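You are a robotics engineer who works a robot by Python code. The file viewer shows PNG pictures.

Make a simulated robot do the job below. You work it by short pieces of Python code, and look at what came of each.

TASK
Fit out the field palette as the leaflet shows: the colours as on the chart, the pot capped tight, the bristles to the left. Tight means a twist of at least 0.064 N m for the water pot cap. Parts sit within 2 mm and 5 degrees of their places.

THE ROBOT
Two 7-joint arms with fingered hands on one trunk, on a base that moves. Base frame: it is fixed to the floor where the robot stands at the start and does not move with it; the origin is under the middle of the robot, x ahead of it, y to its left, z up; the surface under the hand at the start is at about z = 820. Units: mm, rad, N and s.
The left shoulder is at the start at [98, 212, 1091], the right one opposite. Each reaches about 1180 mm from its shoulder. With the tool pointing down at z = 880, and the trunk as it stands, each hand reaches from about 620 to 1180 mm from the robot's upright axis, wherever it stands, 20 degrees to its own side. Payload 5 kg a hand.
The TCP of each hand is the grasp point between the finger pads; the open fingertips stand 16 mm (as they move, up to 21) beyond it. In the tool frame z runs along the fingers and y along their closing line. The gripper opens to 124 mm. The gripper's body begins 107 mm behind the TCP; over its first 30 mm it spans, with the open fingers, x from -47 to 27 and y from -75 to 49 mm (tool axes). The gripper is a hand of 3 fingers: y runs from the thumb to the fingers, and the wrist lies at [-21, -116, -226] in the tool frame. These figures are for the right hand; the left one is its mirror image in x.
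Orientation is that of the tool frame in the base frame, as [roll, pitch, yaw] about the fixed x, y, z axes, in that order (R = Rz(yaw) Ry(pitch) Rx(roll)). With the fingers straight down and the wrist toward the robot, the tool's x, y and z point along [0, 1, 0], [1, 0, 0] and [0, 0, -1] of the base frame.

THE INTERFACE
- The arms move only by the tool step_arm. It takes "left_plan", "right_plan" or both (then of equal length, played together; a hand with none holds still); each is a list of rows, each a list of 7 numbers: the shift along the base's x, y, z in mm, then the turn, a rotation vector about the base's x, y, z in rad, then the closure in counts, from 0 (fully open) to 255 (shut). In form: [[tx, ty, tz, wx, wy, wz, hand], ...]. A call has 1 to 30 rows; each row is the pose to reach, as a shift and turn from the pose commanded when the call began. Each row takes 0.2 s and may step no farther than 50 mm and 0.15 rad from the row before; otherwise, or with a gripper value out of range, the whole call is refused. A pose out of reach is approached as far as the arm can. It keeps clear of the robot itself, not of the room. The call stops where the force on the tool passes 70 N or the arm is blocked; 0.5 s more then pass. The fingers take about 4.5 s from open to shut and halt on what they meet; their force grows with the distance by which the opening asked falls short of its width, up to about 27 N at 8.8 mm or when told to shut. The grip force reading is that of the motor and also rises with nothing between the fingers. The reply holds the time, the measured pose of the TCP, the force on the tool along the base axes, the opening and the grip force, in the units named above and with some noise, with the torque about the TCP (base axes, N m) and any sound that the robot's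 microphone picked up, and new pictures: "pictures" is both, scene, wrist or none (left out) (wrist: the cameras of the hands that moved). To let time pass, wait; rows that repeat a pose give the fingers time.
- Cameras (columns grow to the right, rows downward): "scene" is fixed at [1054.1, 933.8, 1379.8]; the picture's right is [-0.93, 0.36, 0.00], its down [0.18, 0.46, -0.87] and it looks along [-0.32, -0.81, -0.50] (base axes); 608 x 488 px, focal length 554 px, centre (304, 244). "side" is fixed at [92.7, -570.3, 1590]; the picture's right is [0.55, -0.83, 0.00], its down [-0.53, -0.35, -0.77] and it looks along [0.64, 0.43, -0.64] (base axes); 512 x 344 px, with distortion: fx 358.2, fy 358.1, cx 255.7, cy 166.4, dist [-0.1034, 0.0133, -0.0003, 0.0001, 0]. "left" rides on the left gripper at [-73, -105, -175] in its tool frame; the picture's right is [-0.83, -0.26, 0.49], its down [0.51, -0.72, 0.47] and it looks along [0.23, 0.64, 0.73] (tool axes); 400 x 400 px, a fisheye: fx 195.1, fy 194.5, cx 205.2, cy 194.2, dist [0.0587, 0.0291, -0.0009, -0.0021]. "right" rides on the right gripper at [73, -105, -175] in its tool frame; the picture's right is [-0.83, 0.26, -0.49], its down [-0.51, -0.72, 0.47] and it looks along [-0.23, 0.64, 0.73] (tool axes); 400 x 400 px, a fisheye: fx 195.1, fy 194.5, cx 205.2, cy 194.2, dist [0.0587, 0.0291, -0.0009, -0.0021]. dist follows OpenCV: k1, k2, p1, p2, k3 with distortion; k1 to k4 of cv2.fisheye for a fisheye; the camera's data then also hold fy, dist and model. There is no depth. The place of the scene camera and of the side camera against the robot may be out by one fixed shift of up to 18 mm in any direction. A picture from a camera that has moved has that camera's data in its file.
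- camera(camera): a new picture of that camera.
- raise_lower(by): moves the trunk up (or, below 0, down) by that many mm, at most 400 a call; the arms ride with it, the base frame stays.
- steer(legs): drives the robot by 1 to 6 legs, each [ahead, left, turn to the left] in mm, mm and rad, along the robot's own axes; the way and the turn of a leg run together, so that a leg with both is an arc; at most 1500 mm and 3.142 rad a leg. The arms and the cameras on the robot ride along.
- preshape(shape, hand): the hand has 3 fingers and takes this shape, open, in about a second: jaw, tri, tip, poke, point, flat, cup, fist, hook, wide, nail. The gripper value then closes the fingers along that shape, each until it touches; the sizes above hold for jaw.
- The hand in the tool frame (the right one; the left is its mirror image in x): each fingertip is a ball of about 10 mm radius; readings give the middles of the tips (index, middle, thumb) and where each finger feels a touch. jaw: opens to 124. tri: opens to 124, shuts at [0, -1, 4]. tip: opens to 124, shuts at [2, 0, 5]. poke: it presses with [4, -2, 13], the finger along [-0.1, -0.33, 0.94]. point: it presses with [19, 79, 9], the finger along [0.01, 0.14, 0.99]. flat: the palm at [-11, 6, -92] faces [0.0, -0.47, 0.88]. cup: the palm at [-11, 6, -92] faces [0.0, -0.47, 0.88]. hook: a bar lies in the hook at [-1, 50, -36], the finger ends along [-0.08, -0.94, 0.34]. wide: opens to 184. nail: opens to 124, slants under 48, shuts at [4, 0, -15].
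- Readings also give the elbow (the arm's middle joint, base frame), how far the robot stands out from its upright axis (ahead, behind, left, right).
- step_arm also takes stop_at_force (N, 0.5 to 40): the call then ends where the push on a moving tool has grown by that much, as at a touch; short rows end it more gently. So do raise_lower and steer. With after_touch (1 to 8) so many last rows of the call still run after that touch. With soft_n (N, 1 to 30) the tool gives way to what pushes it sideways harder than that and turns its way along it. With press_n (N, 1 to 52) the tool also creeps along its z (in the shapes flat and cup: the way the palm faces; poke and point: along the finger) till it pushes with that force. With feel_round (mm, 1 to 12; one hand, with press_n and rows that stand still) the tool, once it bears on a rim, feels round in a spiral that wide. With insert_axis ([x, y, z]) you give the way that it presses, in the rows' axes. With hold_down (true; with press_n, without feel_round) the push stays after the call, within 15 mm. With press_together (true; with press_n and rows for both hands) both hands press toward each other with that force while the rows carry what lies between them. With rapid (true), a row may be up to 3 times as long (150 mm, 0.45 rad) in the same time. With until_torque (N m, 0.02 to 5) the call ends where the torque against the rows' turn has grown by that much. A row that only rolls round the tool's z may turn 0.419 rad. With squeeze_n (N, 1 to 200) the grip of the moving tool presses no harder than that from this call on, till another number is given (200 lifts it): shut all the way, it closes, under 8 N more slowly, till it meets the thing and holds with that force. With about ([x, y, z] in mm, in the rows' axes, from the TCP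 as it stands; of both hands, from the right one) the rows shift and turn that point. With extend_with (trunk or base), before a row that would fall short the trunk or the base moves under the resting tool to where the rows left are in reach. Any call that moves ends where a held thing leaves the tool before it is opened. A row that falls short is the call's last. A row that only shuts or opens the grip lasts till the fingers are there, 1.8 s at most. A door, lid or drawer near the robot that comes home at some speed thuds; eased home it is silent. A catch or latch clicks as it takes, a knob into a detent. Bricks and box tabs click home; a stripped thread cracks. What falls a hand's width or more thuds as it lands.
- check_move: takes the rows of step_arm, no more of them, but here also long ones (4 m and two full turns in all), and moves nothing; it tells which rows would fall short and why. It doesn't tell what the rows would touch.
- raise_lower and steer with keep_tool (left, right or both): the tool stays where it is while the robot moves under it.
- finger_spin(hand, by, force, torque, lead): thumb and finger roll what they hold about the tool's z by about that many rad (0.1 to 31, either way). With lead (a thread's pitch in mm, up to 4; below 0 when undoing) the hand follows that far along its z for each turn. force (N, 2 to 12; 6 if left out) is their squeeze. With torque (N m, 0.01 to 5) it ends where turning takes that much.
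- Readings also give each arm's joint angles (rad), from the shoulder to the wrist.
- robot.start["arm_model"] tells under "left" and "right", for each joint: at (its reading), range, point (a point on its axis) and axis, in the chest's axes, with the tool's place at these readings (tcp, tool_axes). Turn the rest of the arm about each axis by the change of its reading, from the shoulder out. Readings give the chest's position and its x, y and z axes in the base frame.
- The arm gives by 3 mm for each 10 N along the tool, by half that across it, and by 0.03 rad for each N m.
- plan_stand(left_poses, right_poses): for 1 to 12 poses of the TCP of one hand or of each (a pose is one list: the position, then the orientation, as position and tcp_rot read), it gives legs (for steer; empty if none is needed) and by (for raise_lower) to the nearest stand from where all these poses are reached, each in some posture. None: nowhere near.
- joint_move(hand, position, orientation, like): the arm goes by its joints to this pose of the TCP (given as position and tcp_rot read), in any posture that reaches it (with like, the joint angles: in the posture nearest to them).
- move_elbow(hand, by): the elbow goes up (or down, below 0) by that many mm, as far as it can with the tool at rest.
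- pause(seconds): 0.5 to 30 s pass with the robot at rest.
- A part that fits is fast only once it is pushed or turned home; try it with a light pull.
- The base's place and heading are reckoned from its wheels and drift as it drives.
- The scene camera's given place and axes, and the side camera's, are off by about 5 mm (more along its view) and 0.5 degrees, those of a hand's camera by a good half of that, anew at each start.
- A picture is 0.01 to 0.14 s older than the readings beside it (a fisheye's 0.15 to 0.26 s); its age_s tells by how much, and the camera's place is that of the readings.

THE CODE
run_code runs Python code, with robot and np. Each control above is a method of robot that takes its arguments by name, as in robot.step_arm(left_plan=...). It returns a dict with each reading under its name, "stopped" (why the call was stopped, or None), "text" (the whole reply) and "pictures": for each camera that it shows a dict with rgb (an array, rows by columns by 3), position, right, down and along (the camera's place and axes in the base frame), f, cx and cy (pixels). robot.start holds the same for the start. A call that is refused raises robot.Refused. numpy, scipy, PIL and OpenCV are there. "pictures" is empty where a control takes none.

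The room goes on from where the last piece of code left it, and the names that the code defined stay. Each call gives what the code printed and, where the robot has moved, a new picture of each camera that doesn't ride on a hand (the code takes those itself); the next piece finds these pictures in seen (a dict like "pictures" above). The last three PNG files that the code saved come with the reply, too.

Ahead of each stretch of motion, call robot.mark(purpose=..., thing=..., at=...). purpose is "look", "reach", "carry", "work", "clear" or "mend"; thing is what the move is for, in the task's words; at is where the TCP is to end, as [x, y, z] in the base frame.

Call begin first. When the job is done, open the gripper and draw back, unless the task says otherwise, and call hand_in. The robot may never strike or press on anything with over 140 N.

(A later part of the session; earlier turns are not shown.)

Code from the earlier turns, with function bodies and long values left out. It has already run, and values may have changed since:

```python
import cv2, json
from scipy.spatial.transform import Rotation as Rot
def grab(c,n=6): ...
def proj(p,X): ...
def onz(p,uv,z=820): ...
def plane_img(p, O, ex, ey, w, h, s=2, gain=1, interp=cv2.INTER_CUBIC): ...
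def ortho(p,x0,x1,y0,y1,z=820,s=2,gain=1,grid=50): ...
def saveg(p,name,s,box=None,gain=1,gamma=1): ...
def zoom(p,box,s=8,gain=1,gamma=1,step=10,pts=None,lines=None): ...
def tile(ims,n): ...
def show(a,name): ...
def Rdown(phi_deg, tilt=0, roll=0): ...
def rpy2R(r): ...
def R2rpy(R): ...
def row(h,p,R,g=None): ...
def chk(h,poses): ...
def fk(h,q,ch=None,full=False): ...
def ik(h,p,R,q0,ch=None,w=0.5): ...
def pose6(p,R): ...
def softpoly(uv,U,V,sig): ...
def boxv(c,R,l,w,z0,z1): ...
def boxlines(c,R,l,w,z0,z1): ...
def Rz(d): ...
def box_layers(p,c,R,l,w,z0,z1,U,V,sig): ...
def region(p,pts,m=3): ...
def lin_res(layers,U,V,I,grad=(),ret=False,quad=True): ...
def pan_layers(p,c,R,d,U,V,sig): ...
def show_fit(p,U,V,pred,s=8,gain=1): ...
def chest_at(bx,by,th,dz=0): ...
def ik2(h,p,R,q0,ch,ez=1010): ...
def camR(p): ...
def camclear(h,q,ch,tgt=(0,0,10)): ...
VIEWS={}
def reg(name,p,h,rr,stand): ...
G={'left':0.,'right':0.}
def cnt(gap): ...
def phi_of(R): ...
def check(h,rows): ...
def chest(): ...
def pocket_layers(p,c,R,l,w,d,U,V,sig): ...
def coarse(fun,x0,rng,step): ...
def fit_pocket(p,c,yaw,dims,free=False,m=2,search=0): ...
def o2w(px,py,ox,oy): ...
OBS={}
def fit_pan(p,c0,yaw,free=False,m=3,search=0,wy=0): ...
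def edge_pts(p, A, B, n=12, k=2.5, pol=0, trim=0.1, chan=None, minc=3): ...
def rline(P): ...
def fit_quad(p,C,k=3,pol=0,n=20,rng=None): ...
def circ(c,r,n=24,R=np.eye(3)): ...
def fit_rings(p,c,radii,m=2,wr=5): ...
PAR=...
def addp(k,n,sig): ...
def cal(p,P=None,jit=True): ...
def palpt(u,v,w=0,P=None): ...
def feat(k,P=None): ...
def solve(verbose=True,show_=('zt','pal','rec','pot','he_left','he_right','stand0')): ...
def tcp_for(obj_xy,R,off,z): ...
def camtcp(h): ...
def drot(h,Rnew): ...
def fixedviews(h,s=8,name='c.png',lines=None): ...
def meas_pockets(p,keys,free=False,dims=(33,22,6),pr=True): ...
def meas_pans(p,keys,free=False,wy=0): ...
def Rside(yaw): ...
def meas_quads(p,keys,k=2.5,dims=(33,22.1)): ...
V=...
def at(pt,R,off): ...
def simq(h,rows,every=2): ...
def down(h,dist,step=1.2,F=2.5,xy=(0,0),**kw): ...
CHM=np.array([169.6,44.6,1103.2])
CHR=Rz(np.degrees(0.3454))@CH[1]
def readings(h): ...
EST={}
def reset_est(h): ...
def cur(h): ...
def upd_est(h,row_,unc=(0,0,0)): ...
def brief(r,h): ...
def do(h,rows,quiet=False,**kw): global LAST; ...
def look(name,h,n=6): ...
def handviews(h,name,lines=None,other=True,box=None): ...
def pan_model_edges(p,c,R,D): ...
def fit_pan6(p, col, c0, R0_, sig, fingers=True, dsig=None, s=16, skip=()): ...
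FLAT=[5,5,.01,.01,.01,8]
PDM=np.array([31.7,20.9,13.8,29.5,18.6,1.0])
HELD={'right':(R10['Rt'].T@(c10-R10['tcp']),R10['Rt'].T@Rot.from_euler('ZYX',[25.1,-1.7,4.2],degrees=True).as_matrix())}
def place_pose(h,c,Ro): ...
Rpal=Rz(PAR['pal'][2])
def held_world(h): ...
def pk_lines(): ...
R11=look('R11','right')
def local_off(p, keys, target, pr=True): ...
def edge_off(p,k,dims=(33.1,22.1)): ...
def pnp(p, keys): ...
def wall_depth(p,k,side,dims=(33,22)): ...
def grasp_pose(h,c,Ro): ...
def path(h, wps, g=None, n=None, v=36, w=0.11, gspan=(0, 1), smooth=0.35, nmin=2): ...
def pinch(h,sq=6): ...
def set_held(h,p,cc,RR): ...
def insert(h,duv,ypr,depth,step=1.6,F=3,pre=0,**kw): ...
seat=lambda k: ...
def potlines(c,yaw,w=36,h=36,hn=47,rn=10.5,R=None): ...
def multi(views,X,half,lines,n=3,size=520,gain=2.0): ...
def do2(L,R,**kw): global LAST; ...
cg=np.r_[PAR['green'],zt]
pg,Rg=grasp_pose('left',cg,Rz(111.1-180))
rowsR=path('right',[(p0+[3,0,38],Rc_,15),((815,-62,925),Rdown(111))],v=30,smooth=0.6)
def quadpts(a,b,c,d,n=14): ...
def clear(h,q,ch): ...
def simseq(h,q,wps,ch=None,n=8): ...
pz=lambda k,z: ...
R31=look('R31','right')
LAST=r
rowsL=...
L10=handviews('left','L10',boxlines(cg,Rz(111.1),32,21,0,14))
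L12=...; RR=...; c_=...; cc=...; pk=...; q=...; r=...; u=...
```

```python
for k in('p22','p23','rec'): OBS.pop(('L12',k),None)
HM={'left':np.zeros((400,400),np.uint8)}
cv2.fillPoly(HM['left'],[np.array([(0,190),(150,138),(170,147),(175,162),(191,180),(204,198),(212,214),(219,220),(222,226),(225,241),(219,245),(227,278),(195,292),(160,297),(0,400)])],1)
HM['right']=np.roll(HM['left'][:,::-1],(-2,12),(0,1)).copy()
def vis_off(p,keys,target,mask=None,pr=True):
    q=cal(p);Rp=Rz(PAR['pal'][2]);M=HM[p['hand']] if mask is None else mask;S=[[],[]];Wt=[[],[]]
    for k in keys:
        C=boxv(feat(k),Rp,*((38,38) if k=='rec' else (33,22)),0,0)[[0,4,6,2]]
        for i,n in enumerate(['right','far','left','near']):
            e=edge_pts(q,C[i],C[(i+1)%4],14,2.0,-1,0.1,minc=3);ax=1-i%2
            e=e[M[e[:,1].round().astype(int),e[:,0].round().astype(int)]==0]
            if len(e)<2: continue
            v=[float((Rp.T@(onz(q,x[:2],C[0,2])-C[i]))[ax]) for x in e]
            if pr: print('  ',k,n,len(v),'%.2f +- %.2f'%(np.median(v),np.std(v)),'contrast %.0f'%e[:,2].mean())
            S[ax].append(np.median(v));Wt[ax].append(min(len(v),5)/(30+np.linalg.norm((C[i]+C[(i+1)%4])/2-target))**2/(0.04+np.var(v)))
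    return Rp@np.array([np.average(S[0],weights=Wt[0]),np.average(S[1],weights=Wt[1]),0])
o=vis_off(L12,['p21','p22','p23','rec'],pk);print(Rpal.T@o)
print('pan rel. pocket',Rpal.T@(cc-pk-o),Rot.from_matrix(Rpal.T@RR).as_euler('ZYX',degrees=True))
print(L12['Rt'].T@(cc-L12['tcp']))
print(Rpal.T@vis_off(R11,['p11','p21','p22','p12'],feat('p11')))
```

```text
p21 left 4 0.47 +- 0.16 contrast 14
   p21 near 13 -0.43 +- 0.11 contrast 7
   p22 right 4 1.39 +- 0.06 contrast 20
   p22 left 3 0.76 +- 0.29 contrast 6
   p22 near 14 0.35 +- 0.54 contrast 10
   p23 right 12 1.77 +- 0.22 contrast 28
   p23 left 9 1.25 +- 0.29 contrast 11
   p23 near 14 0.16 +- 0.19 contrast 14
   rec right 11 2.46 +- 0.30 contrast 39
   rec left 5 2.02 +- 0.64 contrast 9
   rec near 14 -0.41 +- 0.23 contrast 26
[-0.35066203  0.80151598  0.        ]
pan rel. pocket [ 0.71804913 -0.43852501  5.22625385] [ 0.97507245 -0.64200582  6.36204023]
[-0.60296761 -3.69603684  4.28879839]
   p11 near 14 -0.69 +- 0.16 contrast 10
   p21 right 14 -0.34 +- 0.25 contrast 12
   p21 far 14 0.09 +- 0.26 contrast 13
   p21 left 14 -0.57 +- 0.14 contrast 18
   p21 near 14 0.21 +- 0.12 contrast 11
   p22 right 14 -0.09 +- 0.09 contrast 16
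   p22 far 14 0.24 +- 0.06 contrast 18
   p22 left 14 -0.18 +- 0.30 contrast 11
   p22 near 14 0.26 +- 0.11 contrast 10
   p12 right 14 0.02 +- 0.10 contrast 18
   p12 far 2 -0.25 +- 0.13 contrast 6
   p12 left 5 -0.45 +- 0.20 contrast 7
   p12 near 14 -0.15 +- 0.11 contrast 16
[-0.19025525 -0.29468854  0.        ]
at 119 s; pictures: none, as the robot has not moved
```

```python
set_held('left',L12,cc,RR)
r=insert('left',(-0.4,-0.35),(-0.8,0.5,-3.5),12,1.5)
print('pan rel pocket',Rpal.T@(held_world('left')[0]-pk))
L13=look('L13','left')
show(np.hstack([zoom(L12,(180,195,240,260),13,2.4,step=5),zoom(cal(L13),(180,195,240,260),13,2.4,step=5,lines=seat('p21'))]),'a.png')
```

```text
left t 120.3 stop: stopped in row 6 (left hand): the force on the tool changed by as much as was asked; the commanded pose now lies on the row's line, as far along as the tool got pos [630.3, 38.1, 842.5] phi -72.32 z [-0.045 -0.005 -0.999] F [0.4, 0.4, 0.7] T [0.0, -0.02, -0.02] gap 12.8 gf 7.2
   tips [[-5.8, 15.0, -14.1], [13.0, -4.3, -69.3], [-2.7, -20.9, -15.7]] q [2.176, 0.464, -1.6, 2.1, 1.56, -0.909, 0.033] elbow [467.7, 569.6, 1084.1] chest [169.2, 44.4, 1102.3]
    {'left_touch': [[0.4, 7.5, -6.7], None, [0.8, -12.9, -7.1]], "left joints allow a turn about the tool's z of": [3.142, -2.618], 'stopped in row 6 (left hand)': "the force on the tool changed by as much as was asked; the commanded pose now lies on the row's line, as far along as the tool got"}
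   EST [630.5   37.9  842.51] phi -72.48 [-0.046 -0.004 -0.999] cam [629.6  37.7 842.5] fk [629.6  38.3 843.7]
   innov [-0.76 -0.02  5.27]
pan rel pocket [-0.25522668  0.05618951 -1.51035884]
at 120 s; pictures: scene, side, a.png
```

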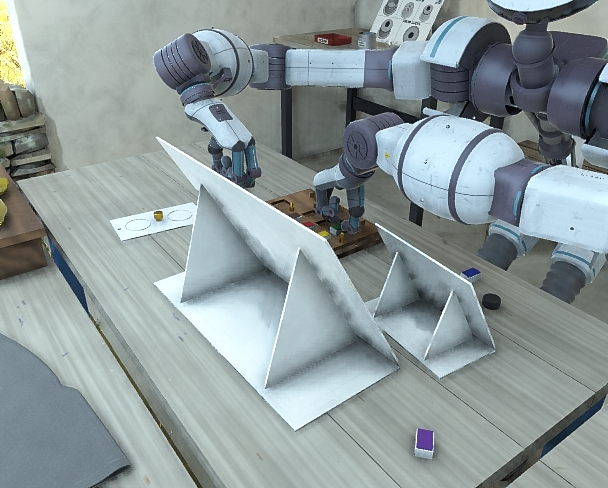

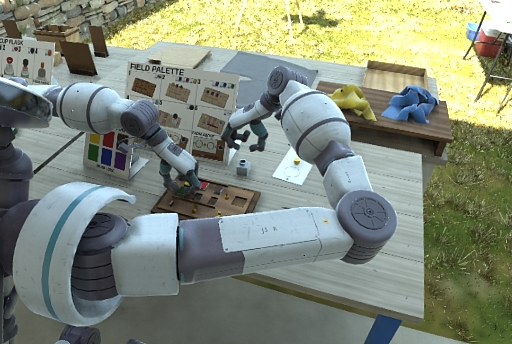

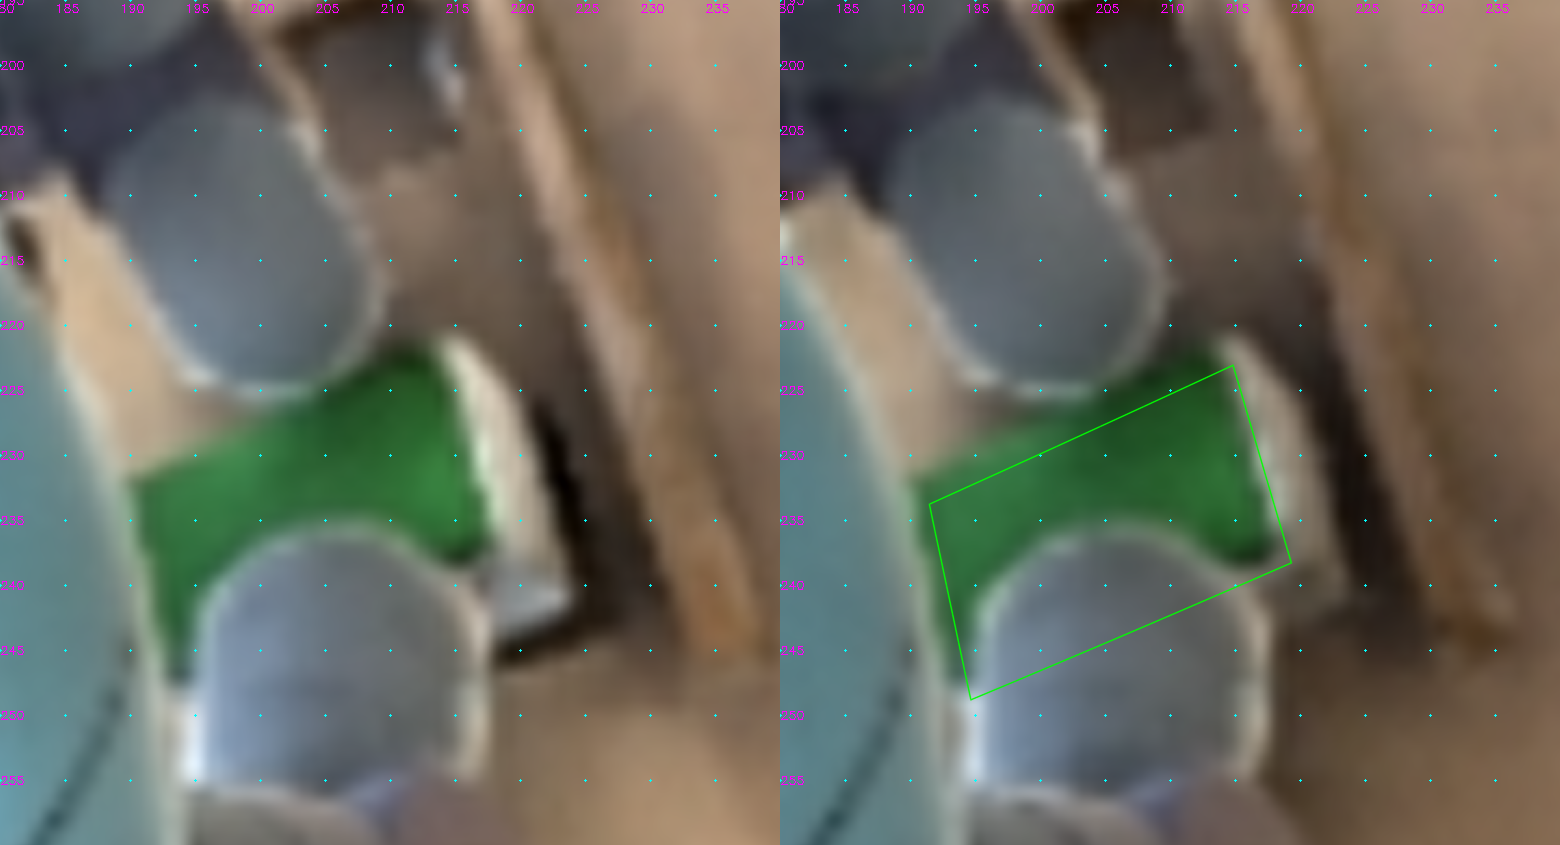

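```python
o2=vis_off(L13,['p22','p23','rec'],pk)
c3,R3_,im=fit_pan6(L13,'green',*held_world('left'),[1,1,.3,2,1,1],s=16)
q=cal(L13);E=pan_model_edges(q,c3,R3_,PDM)
for n in('b1','b2'):
    e=edge_pts(q,*E[n],20,1.5,1,0.05,minc=1);print(n,[(Rpal.T@(onz(q,x[:2],pk[2])-pk))[:2].round(2).tolist() for x in e])
q=cal(L12);E=pan_model_edges(q,cc,RR,PDM)
for n in('b1','b2'):
    e=edge_pts(q,*E[n],20,1.5,1,0.05,minc=1);print('from L12',n,[(Rpal.T@(onz(cal(L13),x[:2],pk[2])-pk))[:2].round(2).tolist() for x in e if x[0]>218][::2])
show(np.hstack([zoom(L13,(195,210,240,255),18,4,step=5),zoom(cal(L13),(195,210,240,255),18,4,step=5,lines=pk_lines())]),'b.png')
s_=look('tmp','scene',6);u=proj(cal(s_),pk).astype(int)
show(np.hstack([zoom(cal(s_),(u[0]-20,u[1]-20,u[0]+20,u[1]+15),20,1.8,step=5),zoom(cal(s_),(u[0]-20,u[1]-20,u[0]+20,u[1]+15),20,1.8,step=5,lines=pk_lines())]),'c.png')
```

```text
p22 right 4 0.73 +- 0.05 contrast 18
   p22 left 2 0.64 +- 0.11 contrast 6
   p22 near 14 0.01 +- 0.22 contrast 11
   p23 right 11 1.44 +- 0.30 contrast 27
   p23 left 8 0.72 +- 0.21 contrast 11
   p23 near 14 -0.14 +- 0.24 contrast 17
   rec right 9 2.28 +- 0.19 contrast 36
   rec left 7 1.73 +- 0.60 contrast 8
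   rec near 14 -1.18 +- 0.32 contrast 28
L13 green d [ 0.08 -0.26 -0.13 -0.36  0.07 -0.31] D  {'p0': (10, -0.11), 'p1': (2, -0.0), 'b1': (4, -0.54), 'v1': (1, -0.54), 'p2': (10, -0.03), 'b2': (11, -0.04), 'v2': (2, -0.11), 'p3': (10, -0.1), 'v3': (4, -0.0)}
b1 [[2.92, 12.09], [1.39, 12.4], [-7.45, 11.68], [-8.8, 10.51], [-10.26, 10.23], [-11.75, 10.24], [-13.23, 10.11], [-14.72, 10.03]]
b2 [[-15.85, 9.69], [-16.1, 8.76], [-16.24, 7.82], [-16.32, 6.86], [-16.3, 5.9], [-16.18, 4.92], [-16.19, 3.96], [-16.31, 3.01], [-16.45, 2.07], [-16.62, 1.13], [-16.71, 0.18], [-16.65, -0.79], [-16.59, -1.75], [-16.63, -2.71], [-16.62, -3.67], [-16.51, -4.64], [-16.49, -5.6], [-16.53, -6.56], [-16.53, -7.51], [-16.38, -8.49]]
from L12 b1 [[-8.9, 10.84], [-11.88, 10.75], [-14.85, 10.56]]
from L12 b2 [[-15.76, 9.75], [-16.2, 7.89], [-16.47, 6.0], [-16.25, 4.05], [-16.48, 2.16], [-16.57, 0.26], [-16.5, -1.66], [-16.69, -3.55], [-16.51, -5.48], [-16.46, -7.4]]
at 120 s; pictures: b.png, c.png
```

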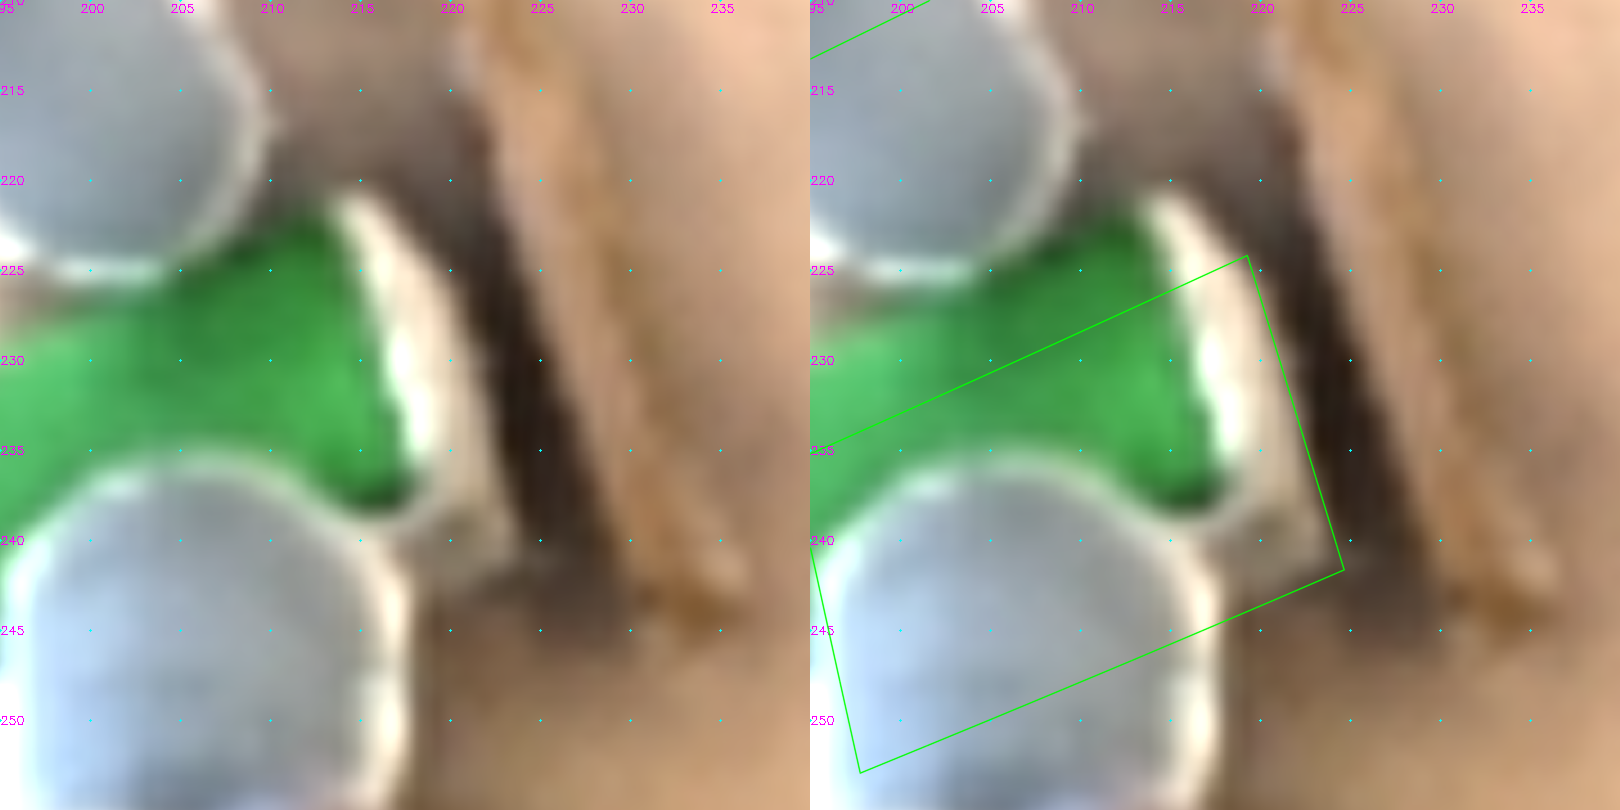

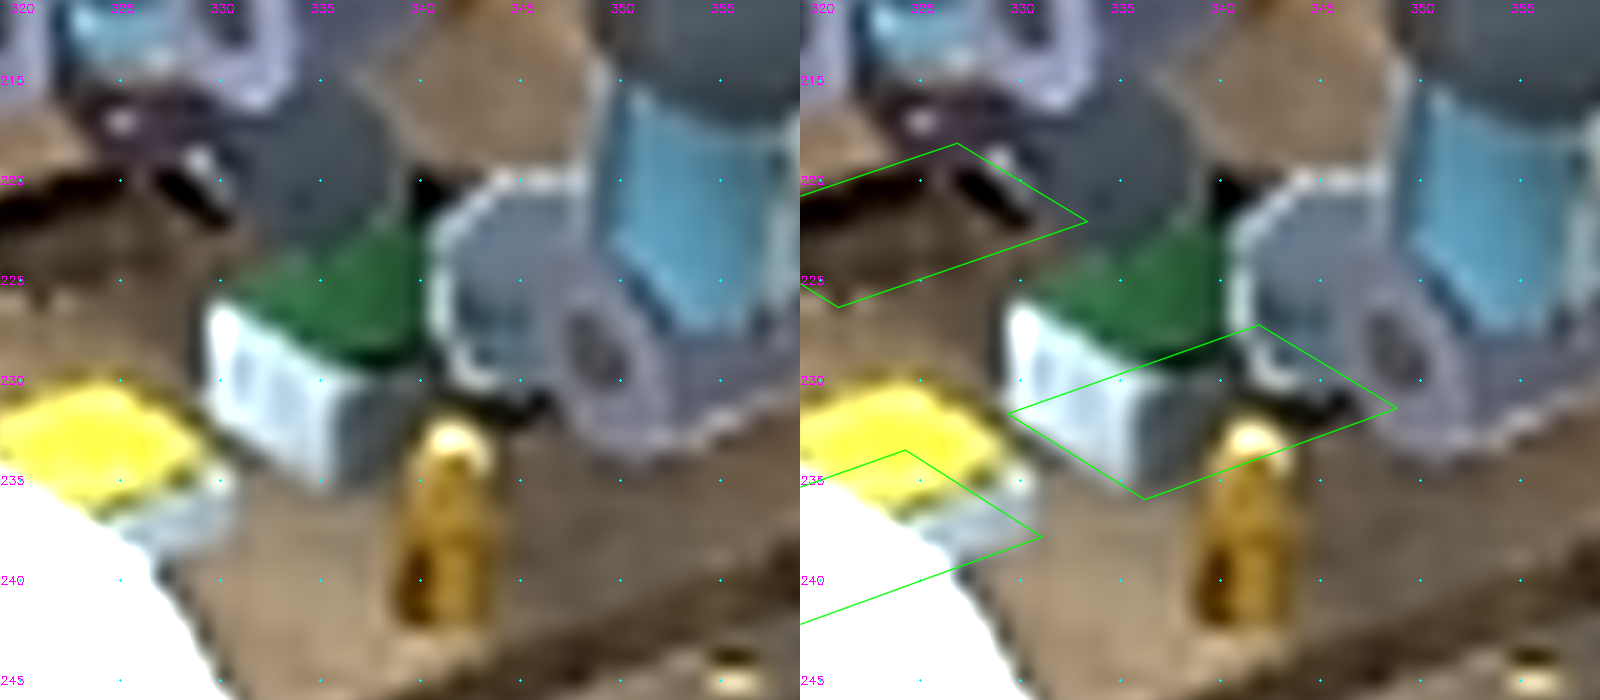

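```python
def nudge(h,duv,depth=6.5,F=3):
    d=Rpal@[duv[0],duv[1],0];n=int(np.ceil(depth/1.4))
    rows=[[d[0],d[1],0.7,0,0,0,G[h]]]+[[d[0],d[1],-depth*i/n,0,0,0,G[h]] for i in range(n+1)]
    return do(h,rows,stop_at_force=F)
r=nudge('left',(-0.4,0.5),7)
L14=look('L14','left');o2=vis_off(L14,['p22','p23'],pk)
show(np.hstack([zoom(L13,(180,195,240,260),13,3,step=5),zoom(cal(L14),(180,195,240,260),13,3,step=5,lines=seat('p21'))]),'a.png')
```

```text
left t 122.0 stop: stopped in row 6 (left hand): the force on the tool changed by as much as was asked; the commanded pose now lies on the row's line, as far along as the tool got pos [629.5, 37.7, 841.0] phi -72.43 z [-0.045 -0.006 -0.999] F [0.6, -0.4, -0.2] T [-0.02, -0.02, 0.0] gap 12.8 gf 7.1
   tips [[-5.8, 15.0, -14.1], [13.0, -4.3, -69.3], [-2.7, -20.9, -15.7]] q [2.175, 0.464, -1.6, 2.103, 1.553, -0.909, 0.037] elbow [471.7, 571.4, 1077.4] chest [169.2, 44.4, 1102.3]
    {'left_touch': [[0.0, 7.6, -6.1], None, [2.2, -13.5, -6.4]], "left joints allow a turn about the tool's z of": [3.142, -2.618], 'stopped in row 6 (left hand)': "the force on the tool changed by as much as was asked; the commanded pose now lies on the row's line, as far along as the tool got"}
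   EST [629.79  38.22 841.13] phi -72.47 [-0.046 -0.005 -0.999] cam [629.   38.4 841.3] fk [629.2  38.  843.2]
   innov [-0.72 -0.25  5.62]
   p22 right 4 0.85 +- 0.10 contrast 22
   p22 near 14 0.29 +- 0.48 contrast 12
   p23 right 12 1.08 +- 1.11 contrast 24
   p23 left 7 1.08 +- 0.27 contrast 13
   p23 near 14 -0.06 +- 0.31 contrast 16
at 122 s; pictures: scene, side, a.png
```

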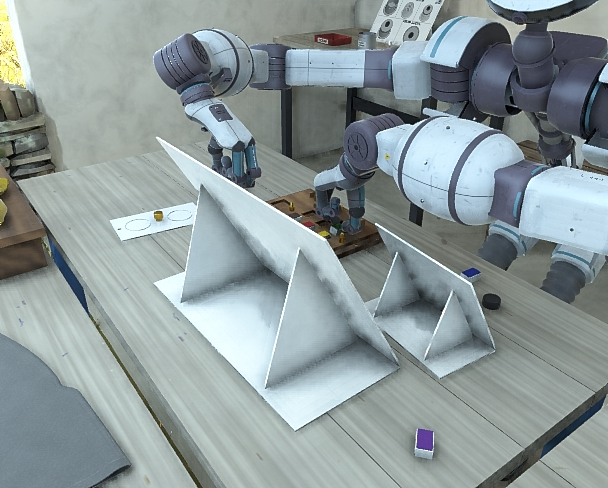

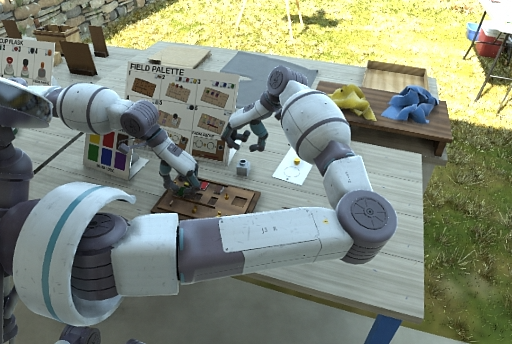

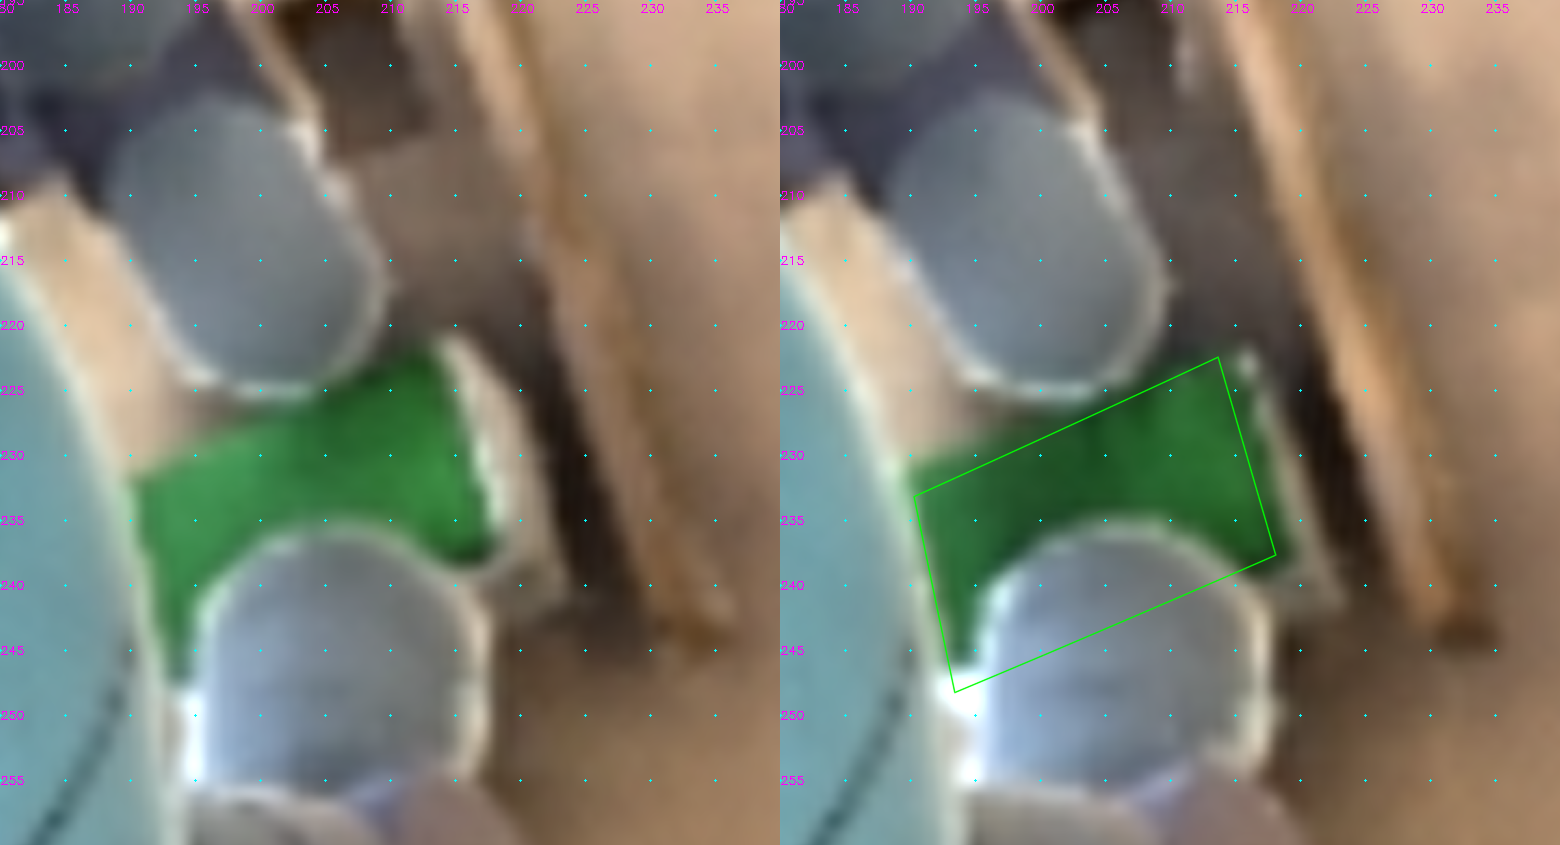

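```python
import inspect
p=handviews('left','L15',lines=seat('p21'))
```

```text
at 122 s; pictures: a.png
```

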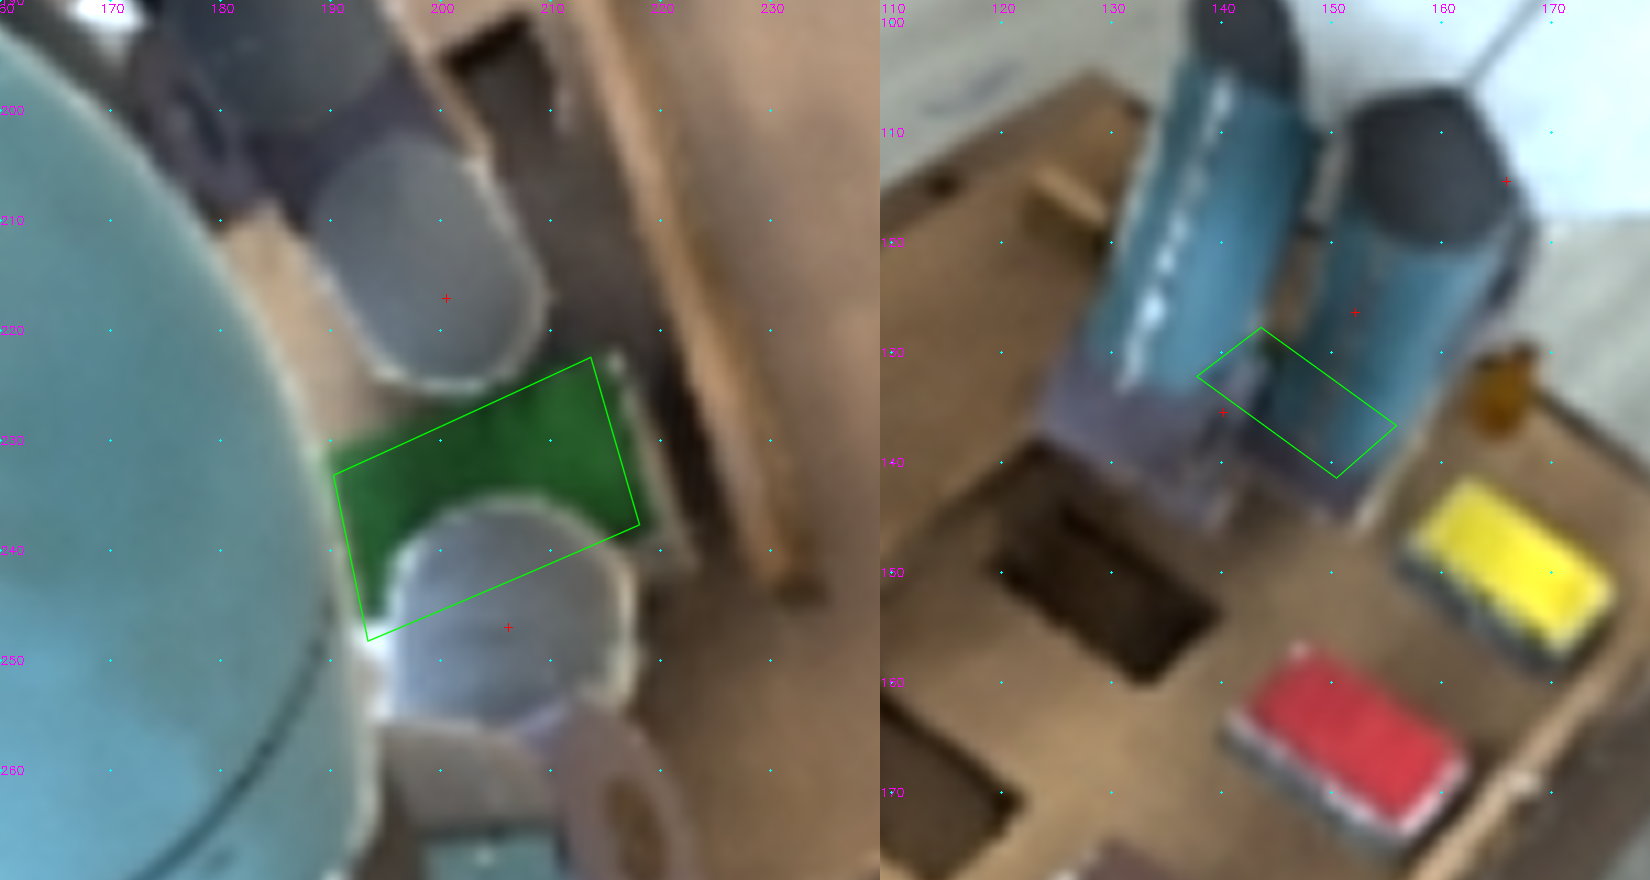

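```python
robot.mark(purpose='carry',thing='green pan',at=[float(v) for v in cur('left')[0]+[-0.9,-0.2,-3]])
d=Rpal@[-0.9,0,0]
rows=[[d[0],d[1],-z,0,0,0,255] for z in (0.0,0.9,1.9,2.9,2.9)]
r=do('left',rows,stop_at_force=5)
print(r['left_touch'],r['left_wrist_force'],cur('left')[0])
p=handviews('left','L16',lines=seat('p21'))
```

```text
left t 123.1 stop: None pos [628.6, 38.9, 841.0] phi -72.43 z [-0.045 -0.006 -0.999] F [-1.0, -0.5, 4.9] T [-0.02, 0.02, 0.02] gap 13.4 gf 6.8
   tips [[-5.8, 15.0, -14.1], [13.0, -4.3, -69.3], [-2.3, -21.5, -16.8]] q [2.173, 0.464, -1.6, 2.103, 1.552, -0.909, 0.038] elbow [469.0, 568.0, 1079.3] chest [168.9, 44.4, 1102.3]
    {'left_touch': [[0.8, 8.3, -6.5], None, [2.0, -13.2, -5.6]], "left joints allow a turn about the tool's z of": [3.142, -2.618]}
   EST [628.92  37.88 839.35] phi -72.48 [-0.045 -0.006 -0.999] cam [629.3  36.1 839.9] fk [628.9  37.9 842.3]
   innov [ 0.04 -0.47  2.22]
[[0.8, 8.3, -6.5], None, [2.0, -13.2, -5.6]] [-1.0, -0.5, 4.9] [628.92497268  37.88348827 839.34721368]
at 123 s; pictures: scene, side, a.png
```

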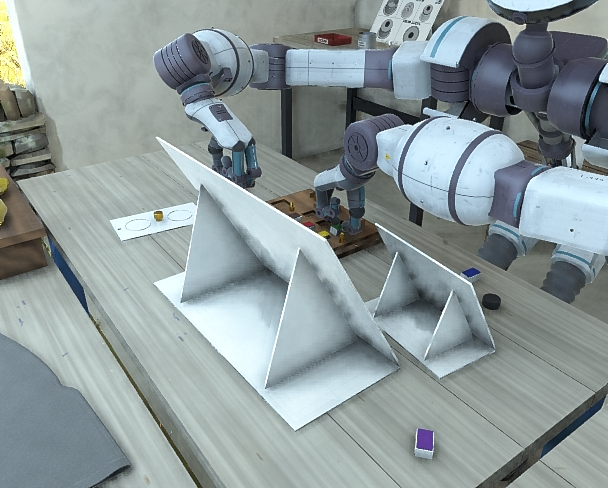

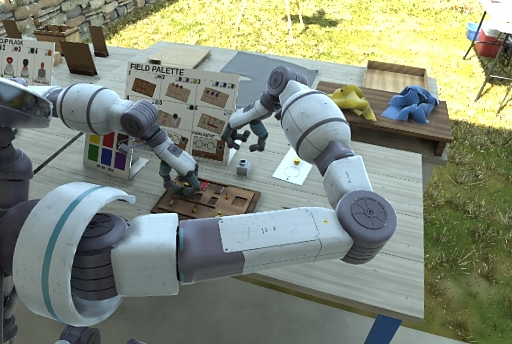

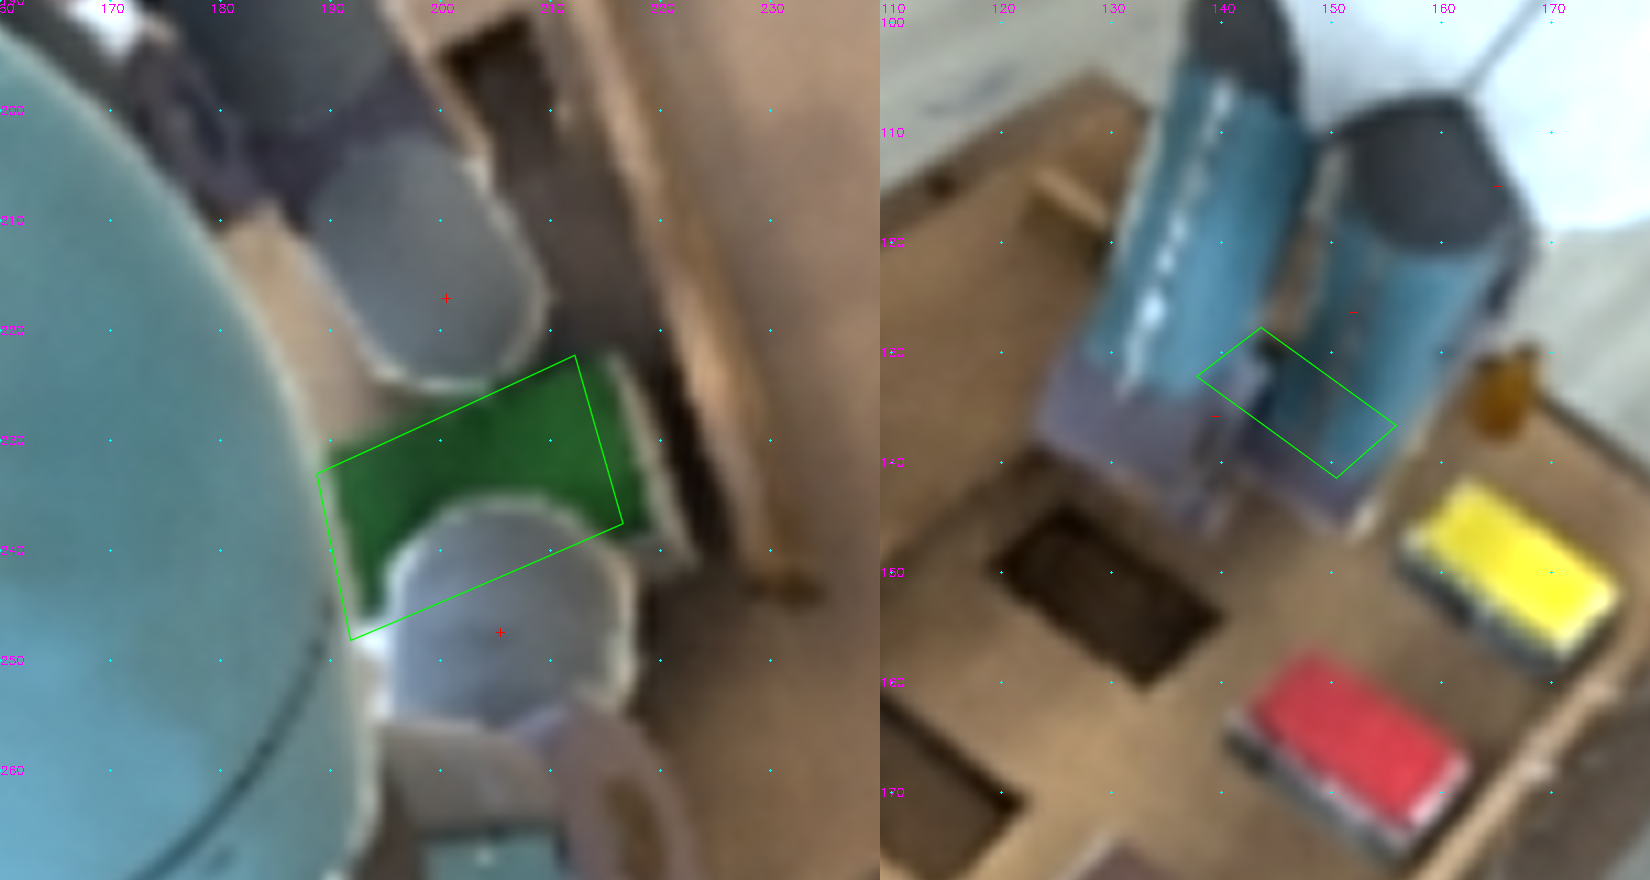

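```python
EST['left'][0][2]=840.8
p=look('L16','left',12)
print([k for k in V.keys()] if 'V' in globals() else None)
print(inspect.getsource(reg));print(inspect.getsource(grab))
```

```text
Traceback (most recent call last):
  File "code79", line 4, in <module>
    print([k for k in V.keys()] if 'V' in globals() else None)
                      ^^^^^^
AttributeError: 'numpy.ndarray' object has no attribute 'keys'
at 123 s; pictures: none, as the robot has not moved
```

```python
ims=[]
for n in ['L12','L13','L14','L16']:
    p=VIEWS[n];print(n,p['tcp'].round(1))
    ims.append(zoom(cal(p),(182,205,237,260),14,3.2,gamma=0.8,step=5,lines=pk_lines()[3:4] if n!='L16' else None))
show(tile(ims,2),'a.png')
o=look('tmp_o','right',12)
u=proj(cal(o),feat('p21')).astype(int)
show(np.hstack([zoom(cal(o),(u[0]-28,u[1]-30,u[0]+28,u[1]+22),14,3.2,gamma=0.8,step=5,lines=l) for l in (None,pk_lines())]),'b.png')
fixedviews('left',9,lines=seat('p21'))
```

```text
L12 [631.1  38.1 849. ]
L13 [630.5  37.9 842.5]
L14 [629.8  38.2 841.1]
L16 [628.9  37.9 840.8]
at 123 s; pictures: a.png, b.png, c.png
```

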